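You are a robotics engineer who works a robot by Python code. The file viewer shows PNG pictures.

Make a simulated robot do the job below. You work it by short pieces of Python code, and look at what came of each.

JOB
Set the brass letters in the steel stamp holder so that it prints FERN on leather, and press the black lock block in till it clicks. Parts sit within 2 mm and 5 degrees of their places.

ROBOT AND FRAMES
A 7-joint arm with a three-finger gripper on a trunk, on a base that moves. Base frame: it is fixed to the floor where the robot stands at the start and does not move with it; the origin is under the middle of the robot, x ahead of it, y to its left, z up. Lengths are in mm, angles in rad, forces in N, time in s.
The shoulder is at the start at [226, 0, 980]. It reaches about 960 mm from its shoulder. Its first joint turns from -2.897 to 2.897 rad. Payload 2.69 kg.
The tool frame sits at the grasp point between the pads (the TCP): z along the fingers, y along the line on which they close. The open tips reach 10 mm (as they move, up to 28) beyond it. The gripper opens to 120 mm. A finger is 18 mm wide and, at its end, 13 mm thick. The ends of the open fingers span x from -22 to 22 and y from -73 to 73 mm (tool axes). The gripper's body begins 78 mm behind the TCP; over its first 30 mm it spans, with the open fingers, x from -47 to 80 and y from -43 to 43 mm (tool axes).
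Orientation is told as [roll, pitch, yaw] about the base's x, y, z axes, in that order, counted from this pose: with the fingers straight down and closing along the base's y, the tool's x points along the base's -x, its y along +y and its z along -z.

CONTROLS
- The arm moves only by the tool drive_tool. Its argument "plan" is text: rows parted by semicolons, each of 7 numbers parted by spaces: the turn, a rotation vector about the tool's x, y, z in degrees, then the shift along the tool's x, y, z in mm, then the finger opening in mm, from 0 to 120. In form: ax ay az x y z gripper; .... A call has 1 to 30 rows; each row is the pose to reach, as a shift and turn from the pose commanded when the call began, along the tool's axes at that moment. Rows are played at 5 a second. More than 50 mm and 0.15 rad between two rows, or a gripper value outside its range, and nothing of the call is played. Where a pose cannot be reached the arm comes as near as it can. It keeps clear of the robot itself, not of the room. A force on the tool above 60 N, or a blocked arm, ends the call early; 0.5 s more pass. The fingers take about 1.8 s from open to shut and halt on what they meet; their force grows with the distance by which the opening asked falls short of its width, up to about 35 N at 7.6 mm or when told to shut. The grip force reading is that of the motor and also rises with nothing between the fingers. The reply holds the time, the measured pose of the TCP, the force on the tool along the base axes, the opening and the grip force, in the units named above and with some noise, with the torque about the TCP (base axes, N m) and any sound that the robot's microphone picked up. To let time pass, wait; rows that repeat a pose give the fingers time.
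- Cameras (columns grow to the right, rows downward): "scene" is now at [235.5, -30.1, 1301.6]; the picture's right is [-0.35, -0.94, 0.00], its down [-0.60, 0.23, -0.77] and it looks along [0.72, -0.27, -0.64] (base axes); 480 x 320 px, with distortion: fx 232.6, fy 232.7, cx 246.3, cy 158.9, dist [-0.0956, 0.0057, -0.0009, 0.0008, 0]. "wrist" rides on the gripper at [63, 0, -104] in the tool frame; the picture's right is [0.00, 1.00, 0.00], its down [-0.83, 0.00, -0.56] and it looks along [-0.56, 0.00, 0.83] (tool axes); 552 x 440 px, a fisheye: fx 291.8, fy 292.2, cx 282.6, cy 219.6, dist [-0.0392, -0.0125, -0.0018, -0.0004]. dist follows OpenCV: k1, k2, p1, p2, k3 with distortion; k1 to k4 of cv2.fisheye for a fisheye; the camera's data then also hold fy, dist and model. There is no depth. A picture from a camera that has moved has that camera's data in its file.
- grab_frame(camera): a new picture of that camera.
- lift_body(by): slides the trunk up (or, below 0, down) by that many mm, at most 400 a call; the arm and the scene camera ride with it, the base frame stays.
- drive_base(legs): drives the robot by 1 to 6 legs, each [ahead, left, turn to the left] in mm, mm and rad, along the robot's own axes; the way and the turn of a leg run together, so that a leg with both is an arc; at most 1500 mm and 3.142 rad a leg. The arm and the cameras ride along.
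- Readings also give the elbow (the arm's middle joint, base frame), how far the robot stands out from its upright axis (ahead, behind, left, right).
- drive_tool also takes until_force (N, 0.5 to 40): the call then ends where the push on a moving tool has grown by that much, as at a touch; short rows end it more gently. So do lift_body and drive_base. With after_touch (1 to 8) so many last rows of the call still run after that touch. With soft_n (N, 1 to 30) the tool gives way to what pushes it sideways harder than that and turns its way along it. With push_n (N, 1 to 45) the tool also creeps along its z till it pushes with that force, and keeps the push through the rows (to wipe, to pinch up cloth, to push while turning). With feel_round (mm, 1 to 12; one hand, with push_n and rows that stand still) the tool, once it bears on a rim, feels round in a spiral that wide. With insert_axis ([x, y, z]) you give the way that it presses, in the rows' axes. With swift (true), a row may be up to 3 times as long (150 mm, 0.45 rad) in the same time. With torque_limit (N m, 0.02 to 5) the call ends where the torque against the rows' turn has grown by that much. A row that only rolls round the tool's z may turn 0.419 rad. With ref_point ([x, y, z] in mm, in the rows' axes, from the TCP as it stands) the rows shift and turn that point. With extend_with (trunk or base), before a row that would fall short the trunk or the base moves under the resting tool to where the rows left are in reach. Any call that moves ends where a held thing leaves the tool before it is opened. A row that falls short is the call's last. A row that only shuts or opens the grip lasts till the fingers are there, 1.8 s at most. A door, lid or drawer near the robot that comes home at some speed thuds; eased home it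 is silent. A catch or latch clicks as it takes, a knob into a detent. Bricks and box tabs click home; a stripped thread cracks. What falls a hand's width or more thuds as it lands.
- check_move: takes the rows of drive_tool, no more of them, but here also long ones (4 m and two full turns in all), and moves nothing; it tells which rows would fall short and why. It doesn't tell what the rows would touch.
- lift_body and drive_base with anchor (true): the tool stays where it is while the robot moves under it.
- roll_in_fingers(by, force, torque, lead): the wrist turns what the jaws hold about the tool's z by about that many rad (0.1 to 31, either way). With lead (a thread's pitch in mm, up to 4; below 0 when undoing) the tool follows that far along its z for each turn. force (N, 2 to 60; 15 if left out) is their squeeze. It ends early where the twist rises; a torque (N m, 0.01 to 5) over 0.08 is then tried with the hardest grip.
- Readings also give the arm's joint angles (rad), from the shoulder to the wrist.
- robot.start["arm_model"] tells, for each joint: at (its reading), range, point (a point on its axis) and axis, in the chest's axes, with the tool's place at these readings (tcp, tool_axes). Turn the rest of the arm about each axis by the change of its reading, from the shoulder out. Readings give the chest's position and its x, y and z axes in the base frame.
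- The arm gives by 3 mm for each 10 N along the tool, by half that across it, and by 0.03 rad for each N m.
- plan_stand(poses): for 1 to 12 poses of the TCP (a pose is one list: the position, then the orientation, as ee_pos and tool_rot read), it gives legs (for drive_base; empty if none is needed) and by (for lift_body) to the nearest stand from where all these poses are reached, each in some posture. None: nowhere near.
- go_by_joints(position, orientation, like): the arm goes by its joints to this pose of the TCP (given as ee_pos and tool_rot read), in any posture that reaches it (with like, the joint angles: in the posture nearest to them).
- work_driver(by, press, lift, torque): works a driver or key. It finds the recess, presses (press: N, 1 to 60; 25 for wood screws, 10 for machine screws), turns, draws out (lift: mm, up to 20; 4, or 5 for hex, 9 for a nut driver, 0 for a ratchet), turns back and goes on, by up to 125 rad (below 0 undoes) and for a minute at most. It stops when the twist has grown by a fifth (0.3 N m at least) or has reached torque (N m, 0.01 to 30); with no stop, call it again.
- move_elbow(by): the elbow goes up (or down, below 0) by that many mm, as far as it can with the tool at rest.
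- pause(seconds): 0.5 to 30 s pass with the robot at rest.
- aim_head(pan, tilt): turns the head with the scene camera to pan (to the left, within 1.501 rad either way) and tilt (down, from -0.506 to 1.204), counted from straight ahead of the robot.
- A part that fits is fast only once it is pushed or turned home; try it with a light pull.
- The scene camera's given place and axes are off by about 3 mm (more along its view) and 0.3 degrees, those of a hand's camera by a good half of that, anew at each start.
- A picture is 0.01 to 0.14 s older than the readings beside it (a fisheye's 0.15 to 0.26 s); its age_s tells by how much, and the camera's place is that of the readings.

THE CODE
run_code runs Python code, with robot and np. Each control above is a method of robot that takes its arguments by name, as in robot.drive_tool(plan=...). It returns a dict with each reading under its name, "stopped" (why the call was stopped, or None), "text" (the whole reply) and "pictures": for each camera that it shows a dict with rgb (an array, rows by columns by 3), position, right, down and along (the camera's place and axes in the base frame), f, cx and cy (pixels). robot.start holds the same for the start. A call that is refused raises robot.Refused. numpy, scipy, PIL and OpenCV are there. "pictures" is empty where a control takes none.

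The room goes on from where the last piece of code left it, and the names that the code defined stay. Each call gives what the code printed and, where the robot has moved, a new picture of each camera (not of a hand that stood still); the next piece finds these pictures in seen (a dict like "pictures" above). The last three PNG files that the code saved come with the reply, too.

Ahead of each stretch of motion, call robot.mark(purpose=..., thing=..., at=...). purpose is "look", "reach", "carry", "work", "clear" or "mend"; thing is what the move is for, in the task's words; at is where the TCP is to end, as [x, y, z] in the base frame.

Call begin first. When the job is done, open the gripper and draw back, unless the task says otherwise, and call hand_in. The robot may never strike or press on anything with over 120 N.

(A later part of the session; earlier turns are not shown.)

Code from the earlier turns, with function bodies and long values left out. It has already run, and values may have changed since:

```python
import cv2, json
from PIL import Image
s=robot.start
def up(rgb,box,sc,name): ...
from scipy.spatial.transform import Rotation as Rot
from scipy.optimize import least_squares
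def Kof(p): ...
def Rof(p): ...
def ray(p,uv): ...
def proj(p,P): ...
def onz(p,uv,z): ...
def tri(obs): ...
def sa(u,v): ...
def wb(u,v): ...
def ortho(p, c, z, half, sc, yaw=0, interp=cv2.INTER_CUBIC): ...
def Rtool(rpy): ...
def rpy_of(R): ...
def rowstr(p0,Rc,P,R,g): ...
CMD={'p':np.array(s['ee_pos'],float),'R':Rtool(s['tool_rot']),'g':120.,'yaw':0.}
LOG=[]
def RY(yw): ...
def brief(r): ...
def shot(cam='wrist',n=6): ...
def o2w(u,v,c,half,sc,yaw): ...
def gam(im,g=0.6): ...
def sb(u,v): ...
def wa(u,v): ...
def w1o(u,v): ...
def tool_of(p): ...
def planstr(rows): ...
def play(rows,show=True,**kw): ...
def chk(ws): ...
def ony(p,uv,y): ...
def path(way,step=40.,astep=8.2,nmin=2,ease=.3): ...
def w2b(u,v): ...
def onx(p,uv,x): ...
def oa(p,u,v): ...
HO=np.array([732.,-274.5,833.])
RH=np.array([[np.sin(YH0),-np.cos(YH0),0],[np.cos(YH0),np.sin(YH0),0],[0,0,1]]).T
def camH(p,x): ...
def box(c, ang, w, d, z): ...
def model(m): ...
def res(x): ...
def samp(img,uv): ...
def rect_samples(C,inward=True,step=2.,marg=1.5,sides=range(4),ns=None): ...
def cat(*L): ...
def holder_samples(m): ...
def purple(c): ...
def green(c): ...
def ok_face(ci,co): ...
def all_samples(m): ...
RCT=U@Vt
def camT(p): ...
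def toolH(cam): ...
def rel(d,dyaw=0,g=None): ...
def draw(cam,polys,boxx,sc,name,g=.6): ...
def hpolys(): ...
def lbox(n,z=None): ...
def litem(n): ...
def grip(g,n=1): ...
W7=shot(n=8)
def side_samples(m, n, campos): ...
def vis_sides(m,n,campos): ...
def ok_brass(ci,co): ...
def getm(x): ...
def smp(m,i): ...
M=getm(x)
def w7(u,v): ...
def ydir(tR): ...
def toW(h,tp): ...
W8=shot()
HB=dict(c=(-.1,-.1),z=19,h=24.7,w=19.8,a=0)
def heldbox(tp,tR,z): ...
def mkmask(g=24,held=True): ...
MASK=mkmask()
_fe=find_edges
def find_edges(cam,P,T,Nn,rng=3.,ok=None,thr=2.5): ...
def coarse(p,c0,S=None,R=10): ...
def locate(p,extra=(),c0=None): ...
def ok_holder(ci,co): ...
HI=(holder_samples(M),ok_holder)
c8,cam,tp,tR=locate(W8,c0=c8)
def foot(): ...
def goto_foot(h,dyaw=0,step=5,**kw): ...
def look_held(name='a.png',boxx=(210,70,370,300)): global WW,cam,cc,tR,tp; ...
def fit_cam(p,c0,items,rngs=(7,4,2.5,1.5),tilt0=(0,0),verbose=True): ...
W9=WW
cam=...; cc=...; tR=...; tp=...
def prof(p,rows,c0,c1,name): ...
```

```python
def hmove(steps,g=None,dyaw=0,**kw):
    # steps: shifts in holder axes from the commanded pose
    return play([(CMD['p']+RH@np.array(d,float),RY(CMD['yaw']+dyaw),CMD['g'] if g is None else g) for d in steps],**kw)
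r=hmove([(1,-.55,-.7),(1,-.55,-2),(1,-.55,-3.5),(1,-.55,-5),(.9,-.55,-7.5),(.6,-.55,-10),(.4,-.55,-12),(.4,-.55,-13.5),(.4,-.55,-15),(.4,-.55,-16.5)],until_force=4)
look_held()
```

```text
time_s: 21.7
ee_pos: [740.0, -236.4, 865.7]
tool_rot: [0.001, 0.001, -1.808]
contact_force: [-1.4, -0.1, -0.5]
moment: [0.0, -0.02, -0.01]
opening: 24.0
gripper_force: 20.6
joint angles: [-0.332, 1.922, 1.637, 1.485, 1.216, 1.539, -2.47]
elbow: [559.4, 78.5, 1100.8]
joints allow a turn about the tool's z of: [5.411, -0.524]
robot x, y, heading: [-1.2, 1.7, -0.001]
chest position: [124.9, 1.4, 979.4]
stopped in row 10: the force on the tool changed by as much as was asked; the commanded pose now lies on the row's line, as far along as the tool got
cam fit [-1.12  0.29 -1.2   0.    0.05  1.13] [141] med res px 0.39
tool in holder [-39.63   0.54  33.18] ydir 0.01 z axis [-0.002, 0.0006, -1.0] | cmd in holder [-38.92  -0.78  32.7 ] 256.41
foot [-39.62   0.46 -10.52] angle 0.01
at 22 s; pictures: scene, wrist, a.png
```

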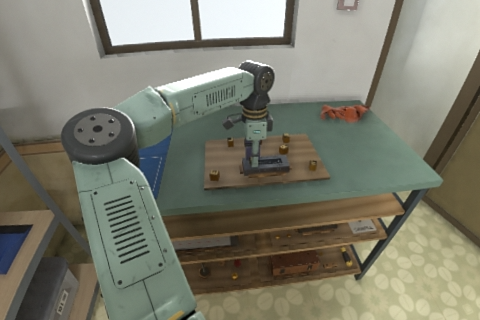

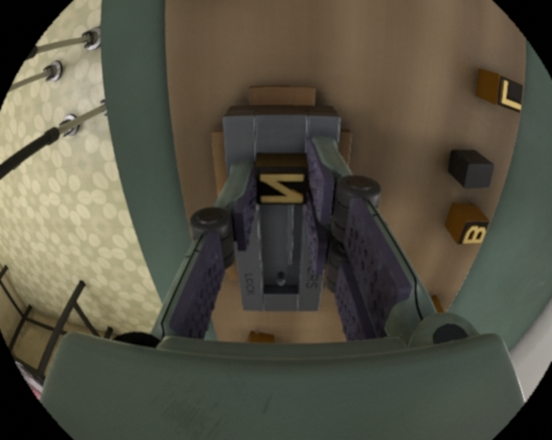

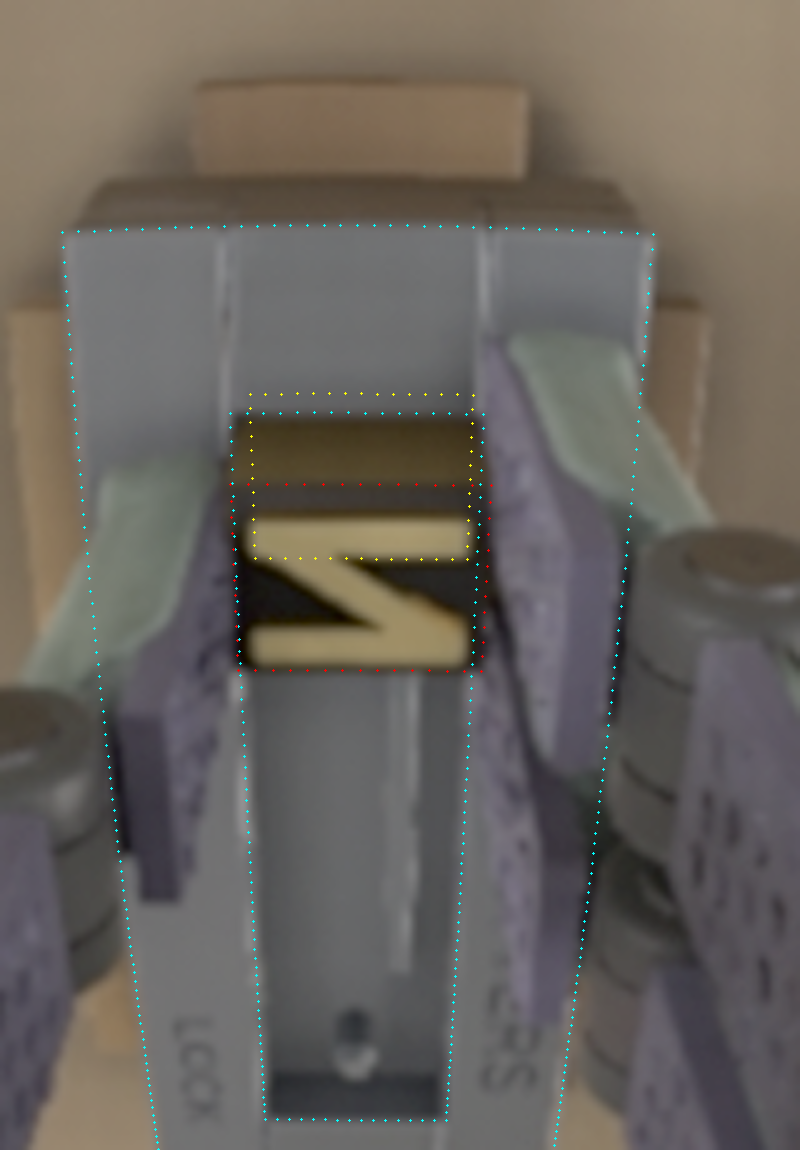

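```python
def play(rows,show=True,**kw):
    p0=CMD['p'].copy()
    r=robot.drive_tool(plan=planstr(rows),**kw)
    if r['stopped'] is None and 'push_n' not in kw and 'soft_n' not in kw:
        CMD['p']=np.array(rows[-1][0],float);CMD['R']=rows[-1][1]
    else:
        w=robot.grab_frame(camera='wrist')['pictures']['wrist'];e=w['position']-Rof(w)@RCT.T@np.array([62.6,0,-104.1])-EOFF
        if 'push_n' in kw or 'soft_n' in kw or 'after_touch' in kw: CMD['p']=e;CMD['R']=rows[-1][1]
        else:
            Ps=np.array([p0]+[q[0] for q in rows]);t=np.linspace(0,len(rows),len(rows)*50+1)
            D=np.array([np.interp(t,np.arange(len(Ps)),Ps[:,j]) for j in range(3)]).T;i=np.linalg.norm(D-e,axis=1).argmin()
            CMD['p']=D[i];CMD['R']=rows[min(len(rows)-1,int(t[i]))][1]
    CMD['g']=rows[-1][2]
    y=np.degrees(rpy_of(CMD['R'])[2]); CMD['yaw']=y+360 if y<-65 else y
    LOG.append(r)
    if show: print('\n'.join(l for l in r['text'].split('\n') if not l.startswith(('trunk','stands','chest','head','robot x','joints allow'))))
    return r
def tcp_of(w): return w['position']-Rof(w)@RCT.T@np.array([62.6,0,-104.1])
EOFF=tcp_of(W9)-(HO+RH@np.array([-40.28,-1.17,46.58]));print(EOFF,tcp_of(W8)-(HO+RH@np.array([-41.93,-5.72,54.05])),tcp_of(W7)-(HO+RH@np.array([98.59,7.41,17.7])))
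print(RH.T@(tcp_of(WW)-EOFF-HO))
CMD['p']=HO+RH@np.array([-39.88,-1.72,(tcp_of(WW)-EOFF-HO)[2]]);CMD['yaw']=256.2;CMD['R']=RY(256.2)
r=hmove([(-.6,0,0),(-1.3,0,0),(-1.3,0,0)],until_force=4)
look_held()
```

```text
[ 0.8  -0.75 -0.52] [ 1.15 -0.53  0.66] [ 0.47 -0.15  0.57]
[-39.2   -1.11  34.83]
time_s: 22.4
ee_pos: [740.2, -236.0, 866.3]
tool_rot: [0.001, 0.001, -1.811]
contact_force: [-0.6, -2.6, -0.2]
moment: [-0.07, 0.03, -0.01]
opening: 24.0
gripper_force: 20.0
joint angles: [-0.333, 1.922, 1.637, 1.485, 1.215, 1.538, -2.468]
elbow: [556.2, 77.9, 1098.2]
cam fit [-1.06  0.97 -0.58 -0.01  0.08  1.23] [145] med res px 0.50
tool in holder [-40.22   0.52  33.11] ydir 0.07 z axis [0.0013, 0.0025, -1.0] | cmd in holder [-41.18  -1.72  34.83] 256.2
foot [-40.07   0.52 -10.59] angle 0.07
at 22 s; pictures: scene, wrist, a.png
```

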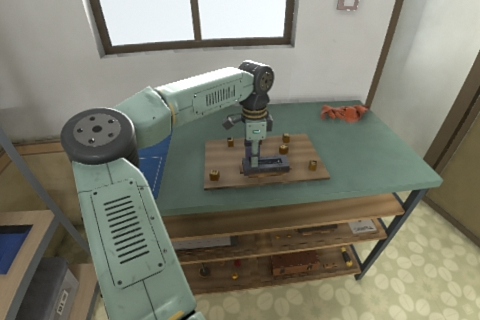

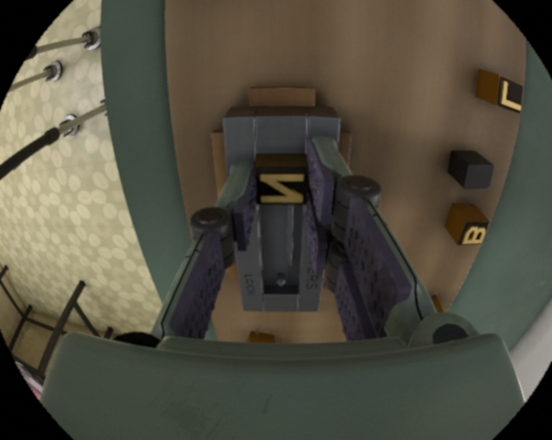

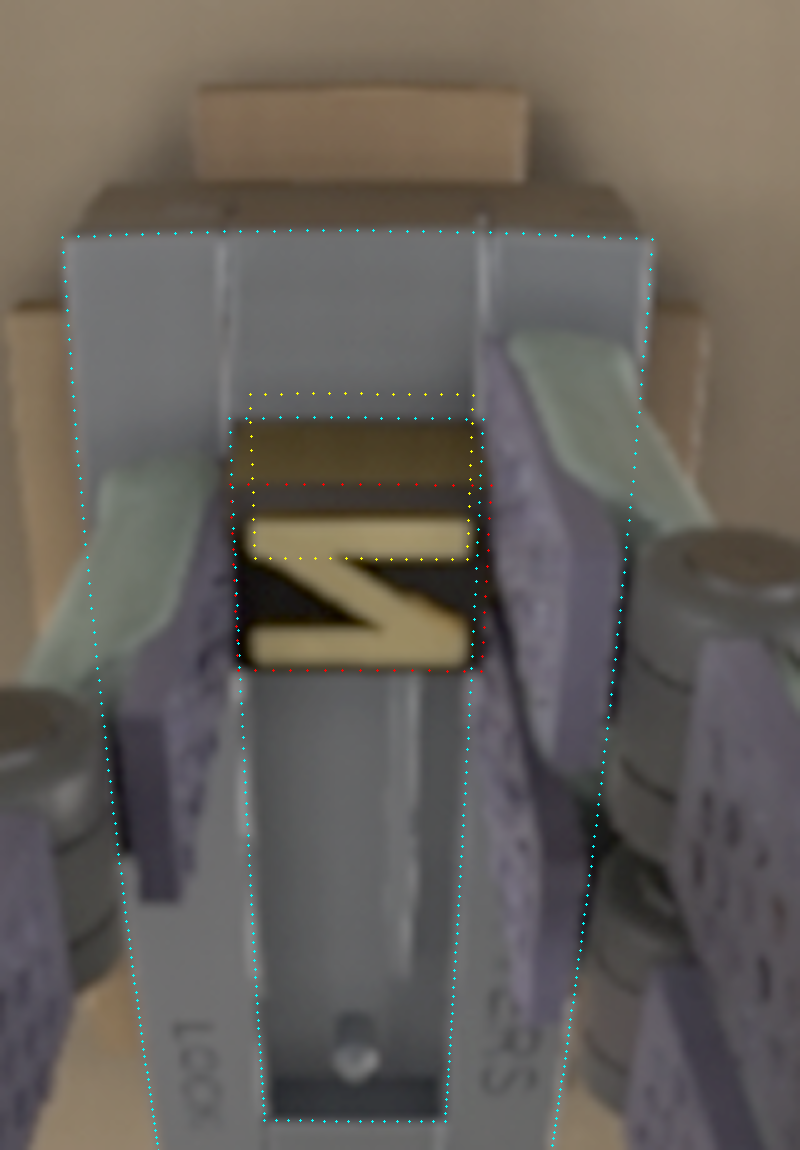

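```python
def HW(h,off=(0,0,0)): return HO+RH@(np.array(h,float)-np.array(off,float))
def fl(v): return [float(round(x,1)) for x in v[:3]]
p=CMD['p'].copy()
robot.mark(purpose='clear',thing='brass letter N',at=fl(p+[0,0,22]))
r=hmove([(.4,0,0),(.6,0,0),(.6,0,4),(.6,0,12),(.6,0,22)],g=33,show=False)
T=HW((M['Ru'],M['Rv'],38),(1,5.5,0))
robot.mark(purpose='reach',thing='brass letter R',at=fl(T-[0,0,20]))
p=CMD['p'].copy()
rows=path([(*(p[:2]*.5+T[:2]*.5),p[2]+5,224,33),(*T,191.8,33)],step=25)
r=play(rows+rows[-1:])
MASK=mkmask(33,False)
WW=W10=shot();cc,cam,tp,tR=locate(WW,'R')
print('R in tool',tR.T@(lbox('R').mean(0)-tp))
draw(cam,hpolys()+[(lbox(n),(255,0,0)) for n in 'RF']+[(box((-41,.4),0,20,24,13.7),(255,255,0))],(0,20,400,320),3,'a.png')
```

```text
time_s: 26.4
ee_pos: [778.5, -362.0, 867.4]
tool_rot: [-0.001, -0.002, -2.937]
contact_force: [-0.7, -0.4, 0.1]
moment: [0.02, 0.01, 0.04]
opening: 32.6
gripper_force: 0.1
joint angles: [0.094, 1.815, 1.639, 0.958, 1.33, 1.656, -1.258]
elbow: [571.1, -68.9, 1063.2]
cam fit [-7.95  0.32  4.04 -0.06 -0.13  6.27] [137, 22] med res px 0.21
tool in holder [71.95 67.66 38.89] ydir -61.60 z axis [0.0015, -0.0019, -1.0] | cmd in holder [75.09 64.38 38.  ] 191.8
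R in tool [ 0.08  4.68 40.39]
at 26 s; pictures: scene, wrist, a.png
```

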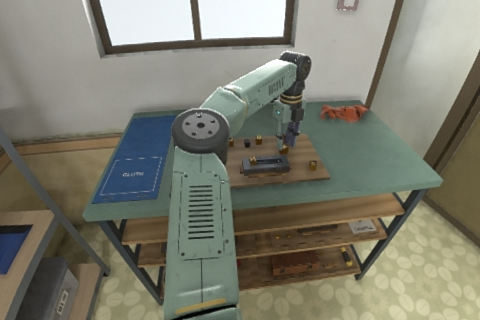

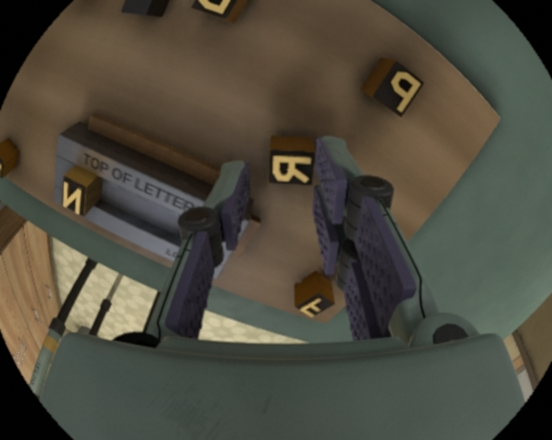

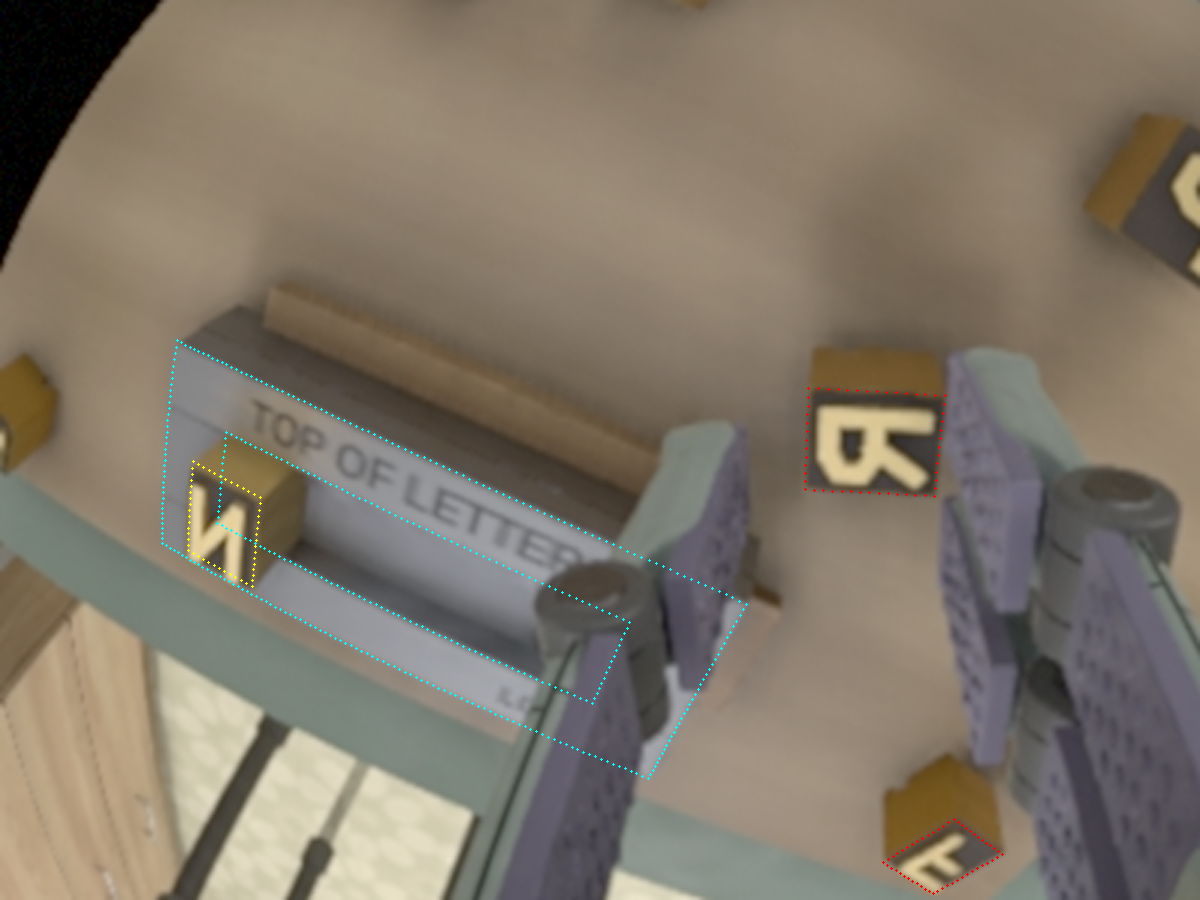

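```python
rows=path([rel((0.1,4.5,8),-2.5),rel((0.1,4.7,21.6),-2.6)],step=6)
r=play(rows+rows[-1:],until_force=6)
WW=W11=shot();cc,cam,tp,tR=locate(WW,'RF',c0=cc)
print('R in tool',tR.T@(lbox('R').mean(0)-tp))
draw(cam,hpolys()+[(lbox(n),(255,0,0)) for n in 'RF']+[(box((-41,.4),0,20,24,13.7),(255,255,0))],(0,20,400,320),3,'a.png')
```

```text
time_s: 27.7
ee_pos: [778.5, -365.7, 862.5]
tool_rot: [-0.003, 0.002, -2.978]
contact_force: [-0.5, 0.2, 2.8]
moment: [0.08, 0.01, -0.01]
opening: 33.0
gripper_force: 0.7
joint angles: [0.106, 1.808, 1.642, 0.946, 1.339, 1.653, -1.215]
elbow: [570.3, -69.9, 1061.2]
stopped in row 4: the force on the tool changed by as much as was asked; the commanded pose now lies on the row's line, as far along as the tool got
cam fit [-7.9  24.31 28.91  0.   -0.04  7.02] [37, 20, 8] med res px 0.42
tool in holder [76.13 92.22 59.53] ydir -63.69 z axis [0.0006, 0.0017, -1.0] | cmd in holder [78.92 66.26 30.94] 189.32
R in tool [-20.09 -10.01  60.99]
at 28 s; pictures: scene, wrist, a.png
```

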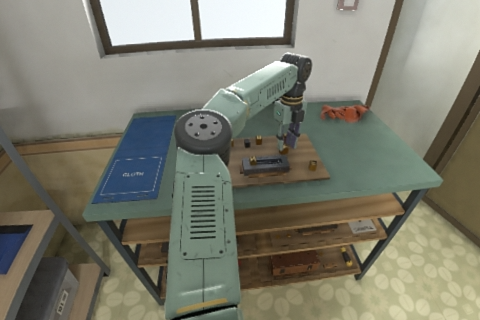

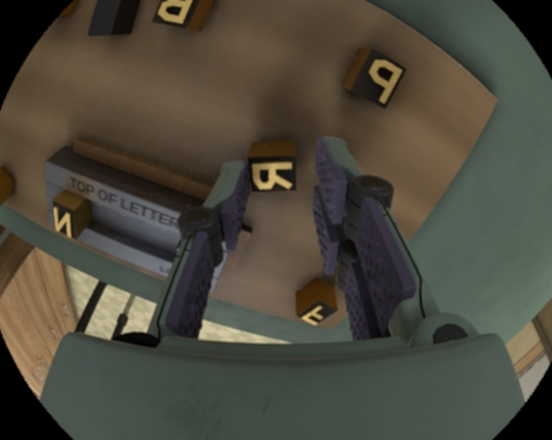

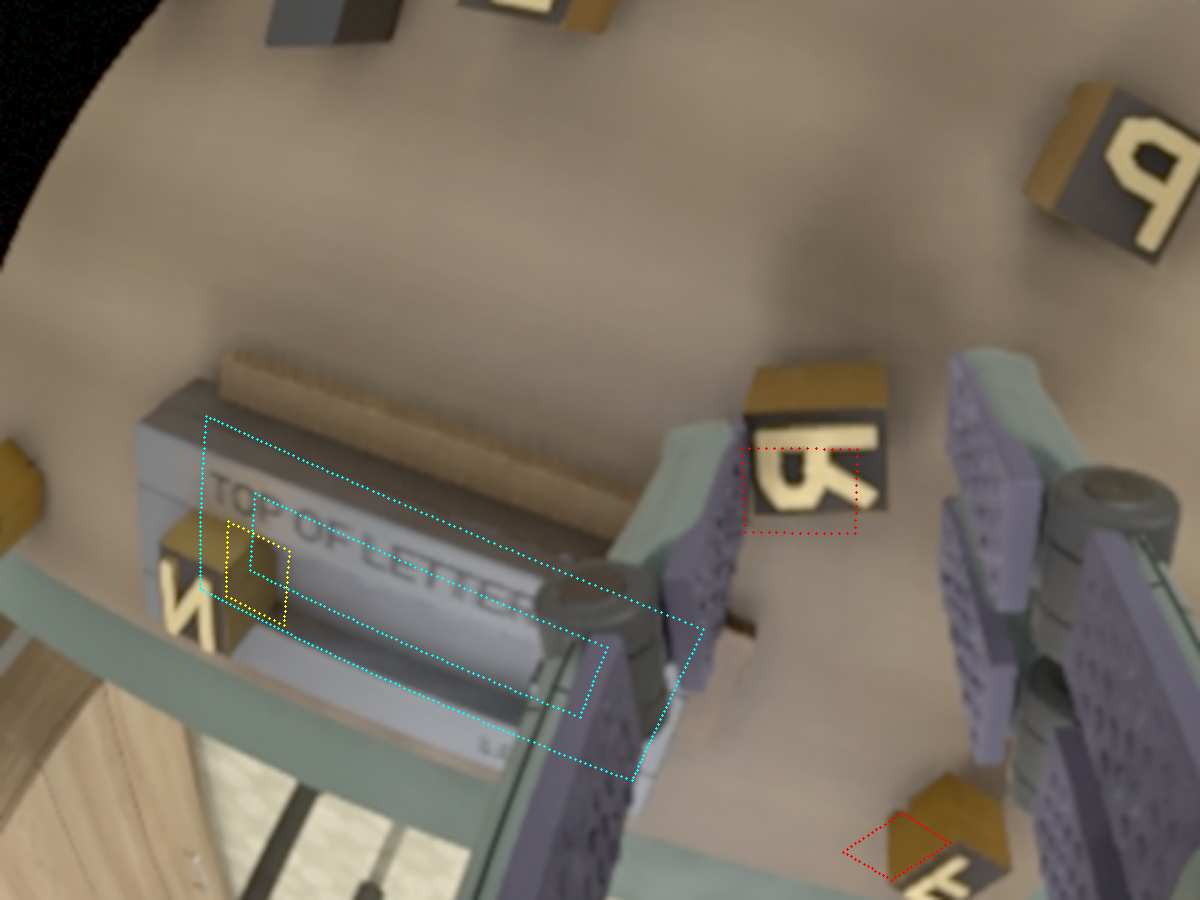

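```python
def coarse(p,c0,S=None,R=10,angs=(-2,1,4,7)):
    S=HI[0] if S is None else S
    im=cv2.GaussianBlur(p['rgb'].astype(np.float32),(0,0),1.2);gx=cv2.Sobel(im,cv2.CV_32F,1,0)/8;gy=cv2.Sobel(im,cv2.CV_32F,0,1)/8
    best=(-1,None)
    for a in np.arange(-4,8,1.):
      cam=camH(p,np.array([0,0,c0[2],0,0,a]));p0=cam['position'].copy()
      for du in np.arange(-R,R+.1,1):
        for dv in np.arange(-R+2,R+2.1,1):
            cam['position']=p0+[du,dv,0];uv=proj(cam,S[0])
            if du==-R and dv==-R+2: t=proj(cam,S[0]+S[1]*.1)-uv;t/=np.linalg.norm(t,axis=1)[:,None]
            i=np.clip(np.round(uv).astype(int),0,[551,439]);ok=(i[:,1]>0)&(i[:,0]>0)&(i[:,0]<551)&~MASK[i[:,1],i[:,0]]
            g=np.linalg.norm(-gx[i[:,1],i[:,0]]*t[:,1:]+gy[i[:,1],i[:,0]]*t[:,:1],axis=1)
            sc=np.minimum(g,8)[ok].mean()
            if sc>best[0]: best=(sc,np.array([du,dv,c0[2],0,0,a]))
    return best[1]
c10=np.array([-7.95,0.32,4.04,-0.06,-0.13,6.27])
c10,cam,tp,tR=locate(W10,'RF')
c11,cam,tp,tR=locate(W11,'RF');cc=c11
print('R in tool',tR.T@(lbox('R').mean(0)-tp))
draw(cam,hpolys()+[(lbox(n),(255,0,0)) for n in 'RF']+[(box((-41,.4),0,20,24,13.7),(255,255,0))],(0,20,400,320),3,'a.png')
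AM=s['arm_model']
def fk(q):
    R=np.eye(3);t=np.zeros(3);ax=[];pt=[]
    for j in range(7):
        a=np.array(AM['axis'][j]);p=np.array(AM['point'][j]);ax.append(R@a);pt.append(R@p+t)
        Rj=Rot.from_rotvec(a/np.linalg.norm(a)*(q[j]-AM['at'][j])).as_matrix()
        t=R@(p-Rj@p)+t;R=R@Rj
    return R@np.array(AM['tcp'])+t,np.array(ax),np.array(pt)
def jac(q):
    e,ax,pt=fk(q);return np.r_[RH.T@np.cross(ax,e-pt).T*.01,RH.T@ax.T]
for i,r_ in enumerate(LOG): print(i,r_['time_s'],r_['joint angles'],'dz/dq',jac(r_['joint angles'])[2])
print(jac(LOG[-1]['joint angles']));print(jac(LOG[9]['joint angles']))
```

```text
cam fit [-8.08  0.23  3.89 -0.11 -0.19  6.15] [137, 24, 27] med res px 0.27
tool in holder [71.82 67.49 38.79] ydir -61.66 z axis [0.0022, -0.0024, -1.0] | cmd in holder [78.92 66.26 30.94] 189.32
cam fit [ 0.12  5.25 -0.65 -0.06  0.05  1.36] [140, 31, 26] med res px 0.19
tool in holder [80.83 71.63 29.99] ydir -66.94 z axis [-0.0003, 0.001, -1.0] | cmd in holder [78.92 66.26 30.94] 189.32
R in tool [ 0.21 -5.05 31.49]
0 2.7 [-0.143, 1.824, 1.388, 1.248, 1.377, 1.819, 2.248] dz/dq [ 0.    4.74 -3.48 -0.57 -0.01 -0.   -0.  ]
1 9.2 [0.052, 1.948, 1.733, 1.169, 1.159, 1.578, -1.765] dz/dq [ 0.    5.16 -3.24 -1.43 -0.01  0.   -0.  ]
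2 10.3 [0.031, 1.936, 1.742, 1.213, 1.168, 1.55, -1.794] dz/dq [ 0.    5.06 -3.31 -1.41 -0.    0.01 -0.  ]
3 11.3 [0.028, 1.918, 1.752, 1.223, 1.18, 1.529, -1.789] dz/dq [ 0.    5.06 -3.34 -1.37 -0.01  0.   -0.  ]
4 12.5 [0.03, 1.918, 1.752, 1.223, 1.18, 1.529, -1.789] dz/dq [ 0.    5.06 -3.34 -1.37 -0.01  0.   -0.  ]
5 13.1 [0.03, 1.918, 1.752, 1.223, 1.18, 1.529, -1.789] dz/dq [ 0.    5.06 -3.34 -1.37 -0.01  0.   -0.  ]
6 14.1 [0.03, 1.909, 1.758, 1.241, 1.185, 1.515, -1.803] dz/dq [ 0.    5.02 -3.38 -1.35 -0.01  0.01 -0.  ]
7 15.3 [0.03, 1.909, 1.758, 1.241, 1.187, 1.515, -1.803] dz/dq [ 0.    5.03 -3.37 -1.35 -0.01  0.01 -0.  ]
8 18.0 [-0.344, 1.948, 1.609, 1.484, 1.192, 1.569, -2.466] dz/dq [ 0.    4.02 -3.63 -1.33  0.    0.   -0.  ]
9 19.0 [-0.328, 1.936, 1.623, 1.468, 1.203, 1.56, -2.461] dz/dq [ 0.    4.11 -3.63 -1.3   0.    0.   -0.  ]
10 21.7 [-0.332, 1.922, 1.637, 1.485, 1.216, 1.539, -2.47] dz/dq [ 0.    4.09 -3.66 -1.26  0.    0.    0.  ]
11 22.4 [-0.333, 1.922, 1.637, 1.485, 1.215, 1.538, -2.468] dz/dq [ 0.    4.09 -3.66 -1.26  0.   -0.    0.  ]
12 24.0 [-0.332, 1.948, 1.614, 1.464, 1.19, 1.569, -2.456] dz/dq [ 0.    4.09 -3.62 -1.33 -0.   -0.   -0.  ]
13 26.4 [0.094, 1.815, 1.639, 0.958, 1.33, 1.656, -1.258] dz/dq [ 0.    5.83 -3.   -0.82 -0.    0.    0.  ]
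14 27.7 [0.106, 1.808, 1.642, 0.946, 1.339, 1.653, -1.215] dz/dq [ 0.    5.88 -2.97 -0.8   0.01  0.   -0.  ]
[[ 6.2  -0.14 -2.58  2.16 -1.59 -1.73  0.  ]
 [-2.32  1.15  0.41 -2.52  1.73 -1.6   0.  ]
 [ 0.    5.88 -2.97 -0.8   0.01  0.   -0.  ]
 [ 0.    0.99 -0.12 -0.1   0.73 -0.68 -0.  ]
 [ 0.    0.12  0.96  0.22  0.68  0.74  0.  ]
 [-1.    0.    0.23 -0.97  0.08  0.   -1.  ]]
[[ 5.54 -0.53 -2.77  1.7  -1.46 -1.85  0.  ]
 [-1.14  0.85 -0.09 -2.97  1.85 -1.46  0.  ]
 [ 0.    4.11 -3.63 -1.3   0.    0.   -0.  ]
 [ 0.    0.85 -0.49 -0.23  0.78 -0.62 -0.  ]
 [ 0.    0.53  0.79  0.28  0.62  0.78 -0.  ]
 [-1.    0.    0.36 -0.93 -0.01  0.   -1.  ]]
at 28 s; pictures: a.png
```

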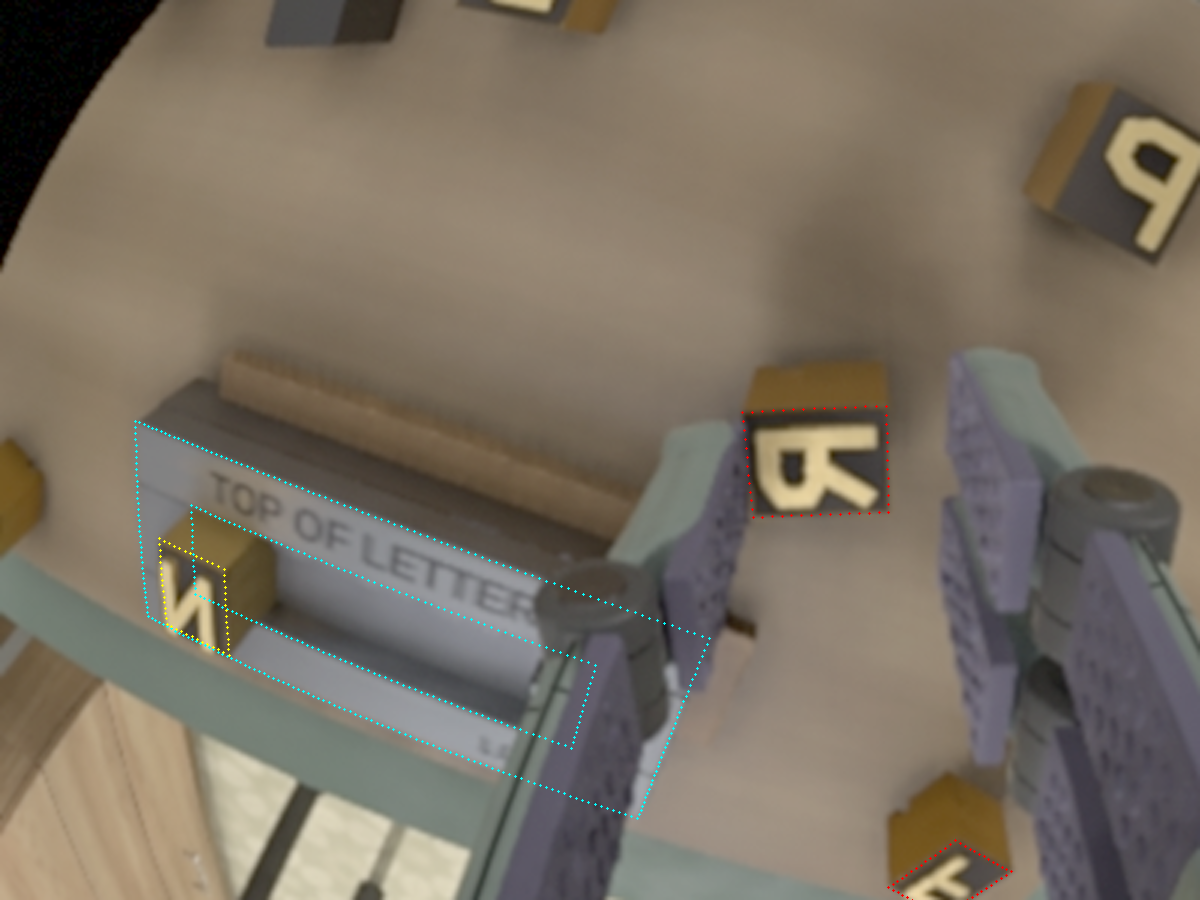

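```python
tg=rel((0.2,-5.0,12.3),2.6)
robot.mark(purpose='mend',thing='brass letter R',at=fl(tg))
r=play(path([rel((0,-.8,-2.5),.4),rel((0.2,-5.0,-2),2.6)],step=4),show=False)
r=play(path([(*tg[:4],33)],step=5),until_force=6)
def settle():
    r=robot.pause(seconds=0.5);print('rest',{k:r.get(k) for k in ('time_s','ee_pos','mean force','moment','opening','gripper_force')});return r
settle()
WW=W12=shot();cc,cam,tp,tR=locate(WW,'RF',c0=cc)
d=tR.T@(lbox('R').mean(0)-tp);print('R in tool',d)
draw(cam,hpolys()+[(lbox(n),(255,0,0)) for n in 'RF']+[(box((-41,.4),0,20,24,13.7),(255,255,0))],(0,20,400,320),3,'a.png')
```

```text
time_s: 29.8
ee_pos: [779.1, -360.6, 851.3]
tool_rot: [-0.003, 0.0, -2.933]
contact_force: [-0.6, 0.1, -0.2]
moment: [0.01, -0.04, 0.05]
opening: 32.7
gripper_force: 0.0
joint angles: [0.087, 1.794, 1.651, 0.976, 1.34, 1.632, -1.271]
elbow: [573.0, -64.0, 1058.7]
rest {'time_s': 30.3, 'ee_pos': [778.9, -360.8, 851.4], 'mean force': [-0.4, -0.13, -0.04], 'moment': [-0.01, -0.02, -0.03], 'opening': 32.7, 'gripper_force': 0.1}
cam fit [ 1.45  5.38 -0.75 -0.05  0.01  1.29] [143, 17, 23] med res px 0.18
tool in holder [76.68 70.81 17.04] ydir -64.33 z axis [0.0006, -0.0012, -1.0] | cmd in holder [74.22 64.54 18.64] 191.92
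R in tool [-0.55 -0.93 18.54]
at 30 s; pictures: scene, wrist, a.png
```

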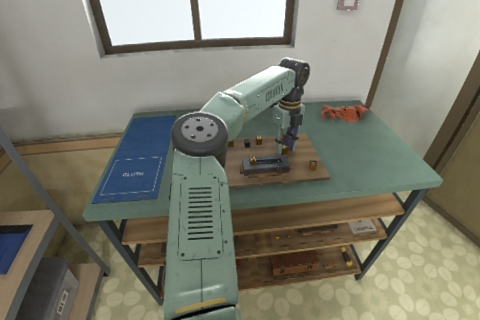

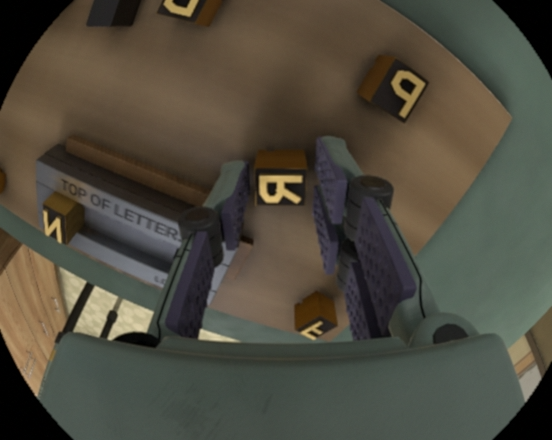

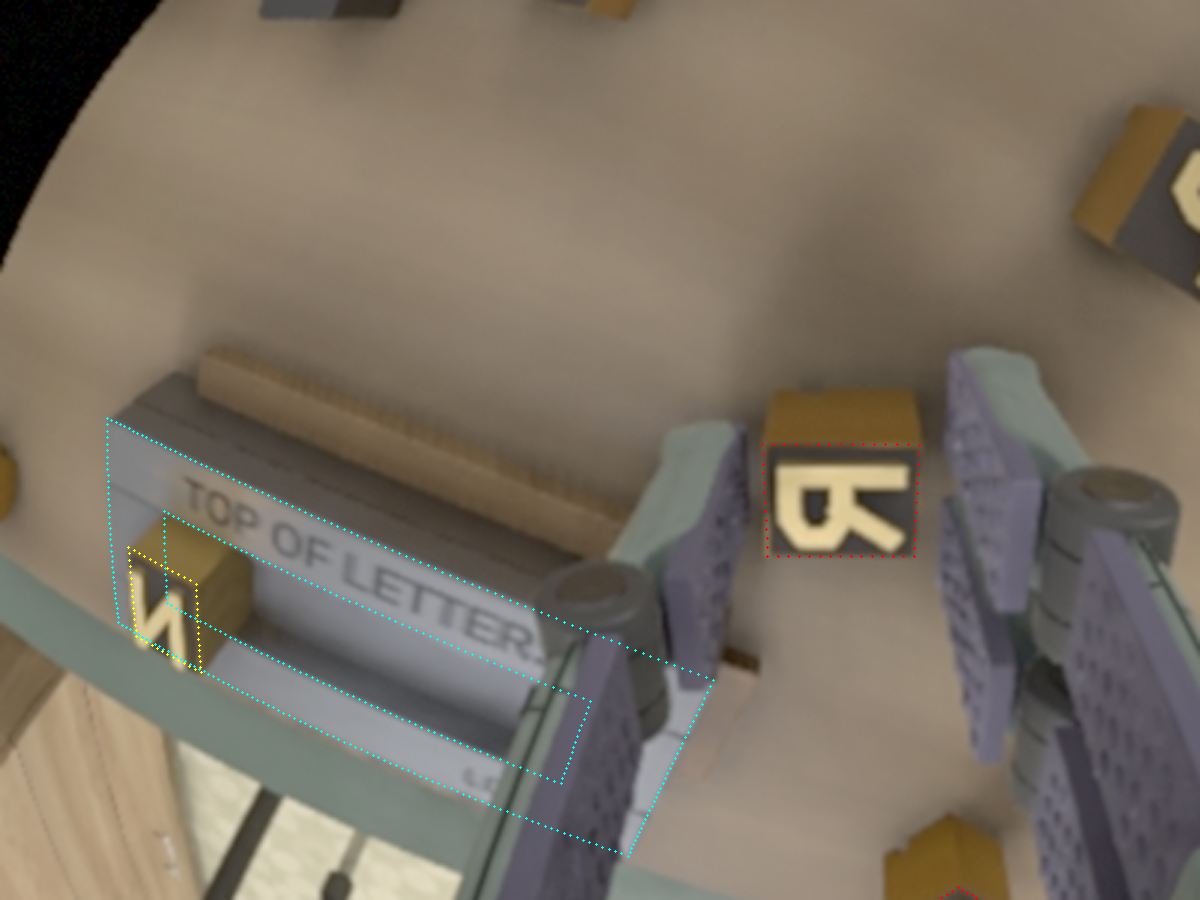

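```python
robot.mark(purpose='reach',thing='brass letter R',at=fl(CMD['p']))
r=grip(18.,2)
assert 22.5<r['opening']<25
off=(.5,2.8,-1)
T=HW((-16.5,0,43.3+6),off);p=CMD['p'].copy()
robot.mark(purpose='carry',thing='brass letter R',at=fl(HW((-20.5,0,33),off)))
rows=path([(p[0],p[1],p[2]+25,188,18),(*(p[:2]*.7+T[:2]*.3),T[2]+17,150,18),(*(p[:2]*.05+T[:2]*.95),T[2]+15,82,18),(*T,76.3,18)],step=22)
r=play(rows);settle()
MASK=mkmask()
def ok_any(ci,co): return np.ones(len(ci),bool)
def fit_held(p,z0=18.8,w=19.8,x0=0,free_w=False,okf=ok_any):
    ct=camT(p);x=np.array([x0,0,0,z0,w],float)
    def S(x): return rect_samples(box(x[:2],x[2],x[4],M['ld'],x[3]),True,ns=(12,14))
    for rg in (2.,1.3):
        e,n,g,ci,co=_fe(ct,*S(x)[:3],rg,okf,2.);g&=ci.mean(1)<co.mean(1)+ (25*(S(x)[3]==1))
        so=least_squares(lambda x:np.r_[((proj(ct,S(x)[0])-e)*n).sum(1)[g]/.3,np.repeat((x[3]-z0)/10,400),np.repeat((x[4]-w)/(100 if free_w else 3),400)],x,loss='cauchy');x=so.x
    print('held fit x,y,ang,z,w',x,np.bincount(S(x)[3][g],minlength=4));return x
WW=shot();hx=fit_held(WW,18.6,x0=-.5)
HB.update(c=tuple(hx[:2]),a=hx[2],z=hx[3],w=19.8)
look_held()
```

```text
time_s: 31.5
ee_pos: [778.8, -360.7, 851.5]
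tool_rot: [-0.003, 0.0, -2.933]
contact_force: [-0.8, -0.9, 0.7]
mean force: [0.0, 0.13, 0.12]
moment: [-0.02, 0.0, 0.01]
opening: 23.8
gripper_force: 20.4
joint angles: [0.087, 1.794, 1.651, 0.976, 1.34, 1.632, -1.271]
elbow: [573.3, -64.4, 1058.0]
time_s: 35.6
ee_pos: [734.0, -256.8, 882.1]
tool_rot: [0.0, 0.001, 1.33]
contact_force: [0.5, -0.2, -0.3]
moment: [-0.01, 0.01, 0.01]
opening: 23.8
gripper_force: 20.4
joint angles: [-0.274, 1.785, 1.452, 1.449, 1.37, 1.712, 0.609]
elbow: [570.6, 61.7, 1063.3]
rest {'time_s': 36.1, 'ee_pos': [734.0, -256.9, 881.8], 'mean force': [0.07, -0.19, -0.84], 'moment': [0.01, -0.01, -0.02], 'opening': 23.8, 'gripper_force': 21.0}
held fit x,y,ang,z,w [-0.33 -0.15 -0.08 18.17 19.89] [ 8 14 10  3]
cam fit [ 1.1   2.29 -1.21 -0.01 -0.12  1.26] [150] med res px 0.24
tool in holder [-12.76  -0.23  48.73] ydir 179.89 z axis [0.0025, -0.0012, -1.0] | cmd in holder [-17.   -2.8  50.3] 76.3
foot [-12.98  -0.13   5.86] angle 179.97
at 36 s; pictures: scene, wrist, a.png
```

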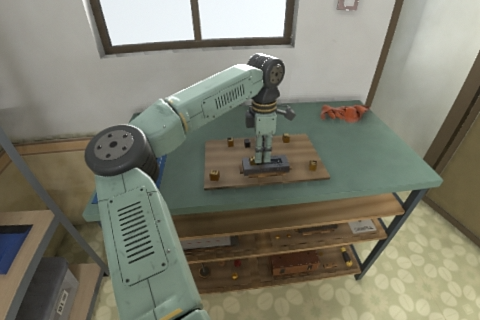

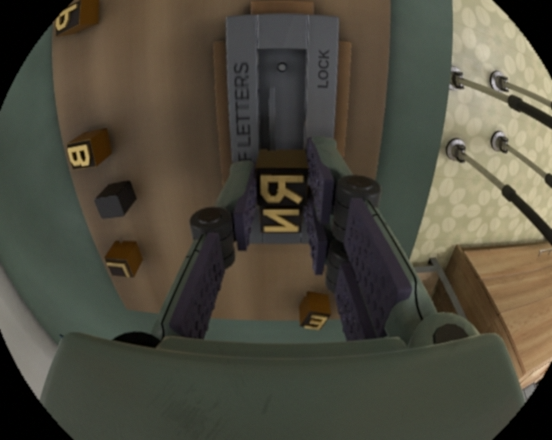

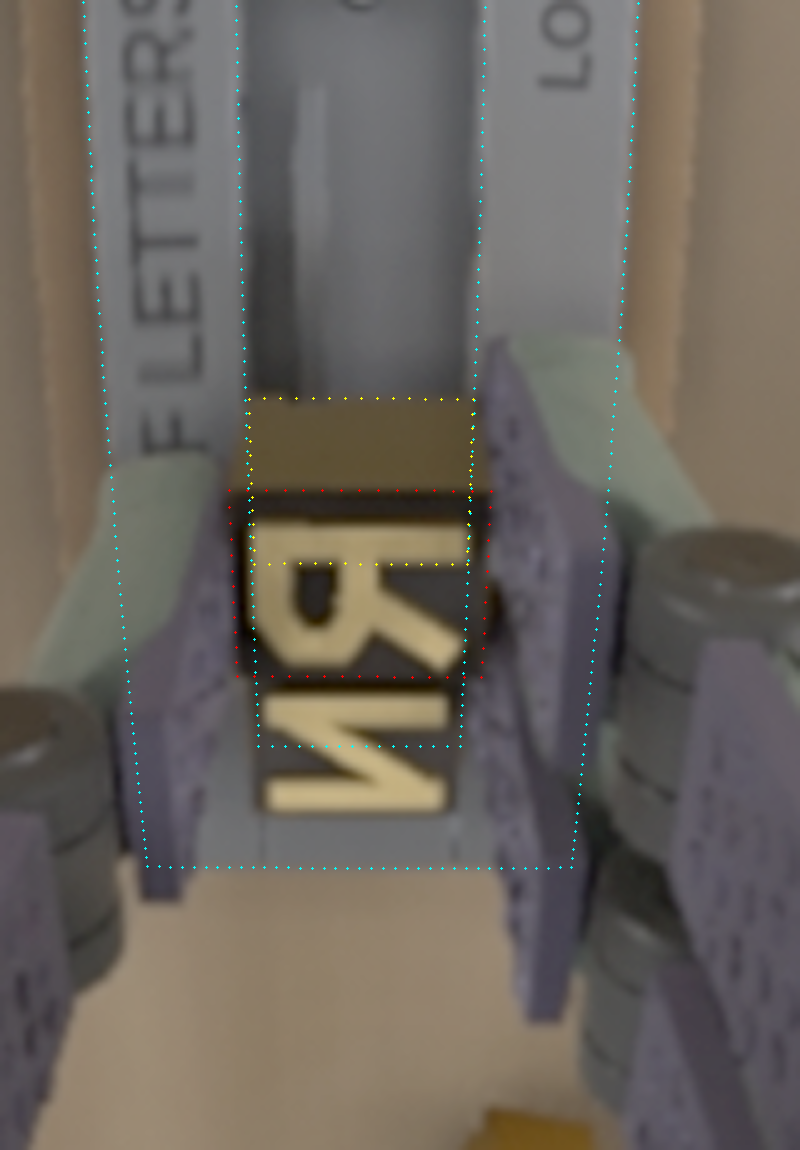

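```python
def goto_foot(h,dyaw=0,step=5,**kw):
    T=CMD['p']+RH@(np.array(h,float)-foot())
    return play(path([(*T,CMD['yaw']+dyaw,CMD['g'])],step=step),**kw)
def look_held(name='a.png',boxx=(210,70,370,300),c0=None):
    global cam,tp,tR,cc,WW
    WW=shot();cc,cam,tp,tR=locate(WW,c0=c0);print('foot',foot(),'angle %.2f'%(ydir(tR)-HB['a']))
    draw(cam,hpolys()+[(heldbox(tp,tR,HB['z']),(255,0,0)),(heldbox(tp,tR,HB['z']+HB['h']),(255,255,0))],boxx,5,name)
W13=WW;c13=cc
r=goto_foot((-18.7,-.25,2),until_force=4,show=False);print(r['stopped']);settle()
look_held(c0=cc)
f=foot()
if r['stopped'] is None and abs(f[1]+.25)<1 and -19.8<f[0]<-17:
    dv=-.25-f[1]
    r=hmove([(0,dv,z) for z in (-.6,-2,-3.5,-5.5,-7.5,-9.5,-11.5,-13,-14.2,-15.4)],until_force=4)
    settle();look_held(c0=cc)
```

```text
None
rest {'time_s': 37.3, 'ee_pos': [734.8, -253.2, 879.0], 'mean force': [-0.04, 0.43, -1.03], 'moment': [0.03, -0.01, 0.03], 'opening': 23.8, 'gripper_force': 21.2}
cam fit [ 1.73  2.21 -0.67 -0.01 -0.09  1.29] [144] med res px 0.19
tool in holder [-18.69  -0.46  45.52] ydir 179.98 z axis [0.0017, -0.002, -1.0] | cmd in holder [-22.72  -2.92  46.44] 76.3
foot [-18.94  -0.39   2.65] angle 180.06
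time_s: 39.3
ee_pos: [735.1, -251.7, 871.3]
tool_rot: [0.0, 0.001, 1.331]
contact_force: [-1.6, 0.1, -0.4]
moment: [-0.01, 0.02, 0.01]
opening: 23.8
gripper_force: 20.7
joint angles: [-0.291, 1.77, 1.463, 1.466, 1.382, 1.696, 0.613]
elbow: [575.1, 66.4, 1052.2]
stopped in row 7: the force on the tool changed by as much as was asked; the commanded pose now lies on the row's line, as far along as the tool got
rest {'time_s': 39.8, 'ee_pos': [735.1, -251.7, 871.3], 'mean force': [-0.07, 0.41, -1.32], 'moment': [0.0, 0.02, -0.01], 'opening': 23.8, 'gripper_force': 21.2}
cam fit [ 2.1   1.41 -0.74  0.01 -0.06  1.17] [131] med res px 0.19
tool in holder [-19.27   0.04  37.37] ydir 179.99 z axis [0.0014, -0.0022, -1.0] | cmd in holder [-22.72  -2.77  38.58] 76.3
foot [-19.54   0.09  -5.51] angle 180.07
at 40 s; pictures: scene, wrist, a.png
```

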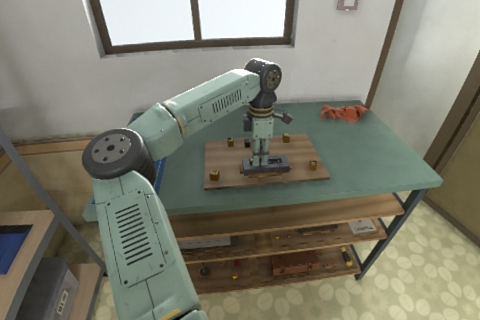

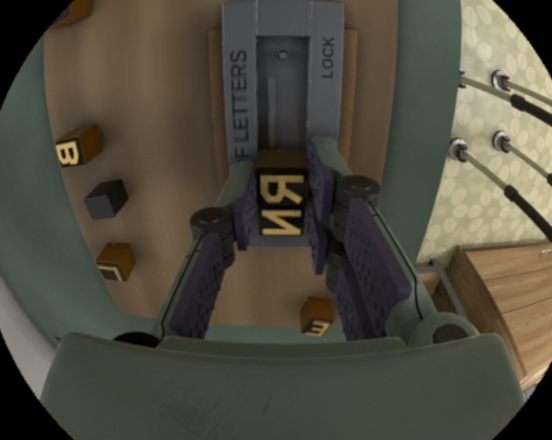

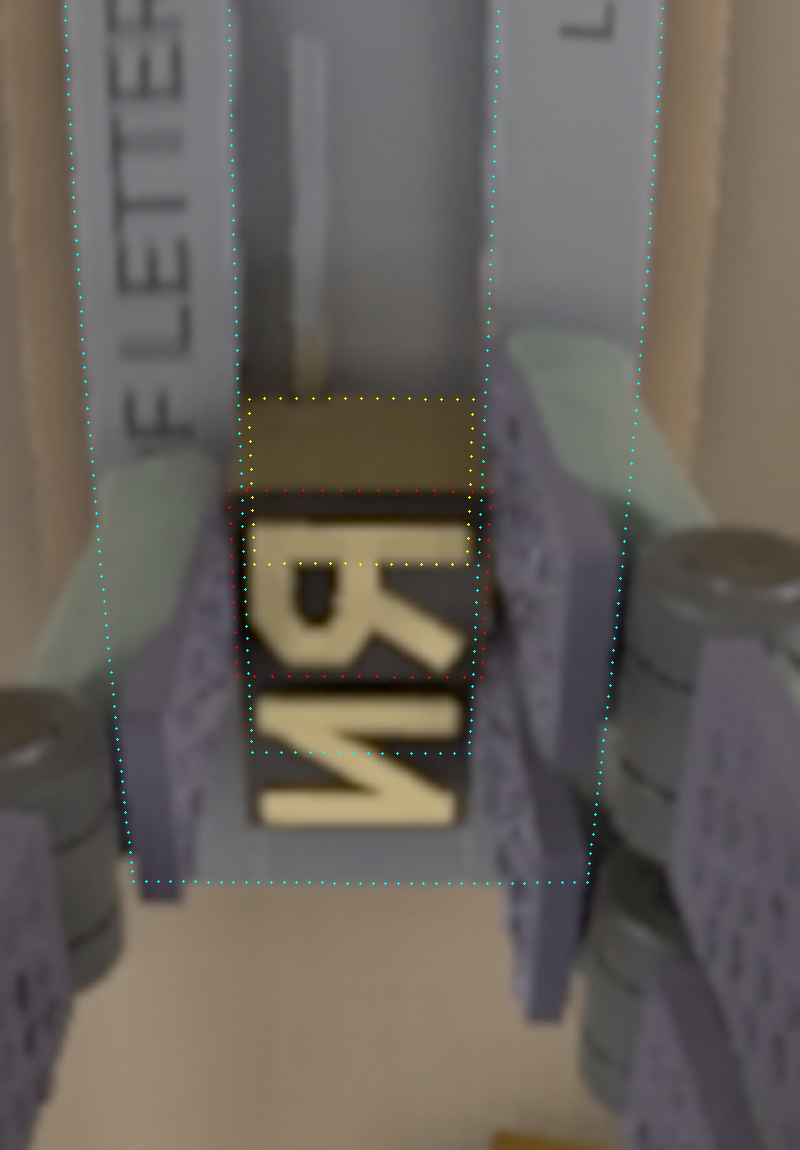

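```python
r=hmove([(0,0,z) for z in (-1,-2.2,-3.4,-4.6,-5.8,-7,-8)],until_force=6)
settle();look_held(c0=cc)
print(fit_held(WW,18.2,x0=-.3))
```

```text
time_s: 41.8
ee_pos: [735.3, -252.1, 867.3]
tool_rot: [0.0, 0.001, 1.331]
contact_force: [-0.1, 0.7, -0.1]
moment: [0.01, -0.05, -0.03]
opening: 23.8
gripper_force: 20.4
joint angles: [-0.291, 1.766, 1.468, 1.471, 1.386, 1.691, 0.611]
elbow: [574.6, 68.3, 1051.3]
stopped in row 7: the force on the tool changed by as much as was asked; the commanded pose now lies on the row's line, as far along as the tool got
rest {'time_s': 42.3, 'ee_pos': [735.3, -252.1, 867.3], 'mean force': [0.01, -0.54, 0.58], 'moment': [-0.01, -0.01, 0.02], 'opening': 23.8, 'gripper_force': 20.3}
cam fit [ 1.66  0.66  0.02  0.01 -0.11  1.26] [131] med res px 0.23
tool in holder [-19.1   -0.04  33.67] ydir 179.98 z axis [0.0007, -0.0013, -1.0] | cmd in holder [-22.72  -2.77  34.15] 76.3
foot [-19.39   0.06  -9.2 ] angle 180.06
held fit x,y,ang,z,w [-0.1  -0.09 -0.09 17.78 19.84] [ 4 14 10  1]
[-0.1  -0.09 -0.09 17.78 19.84]
at 42 s; pictures: scene, wrist, a.png
```

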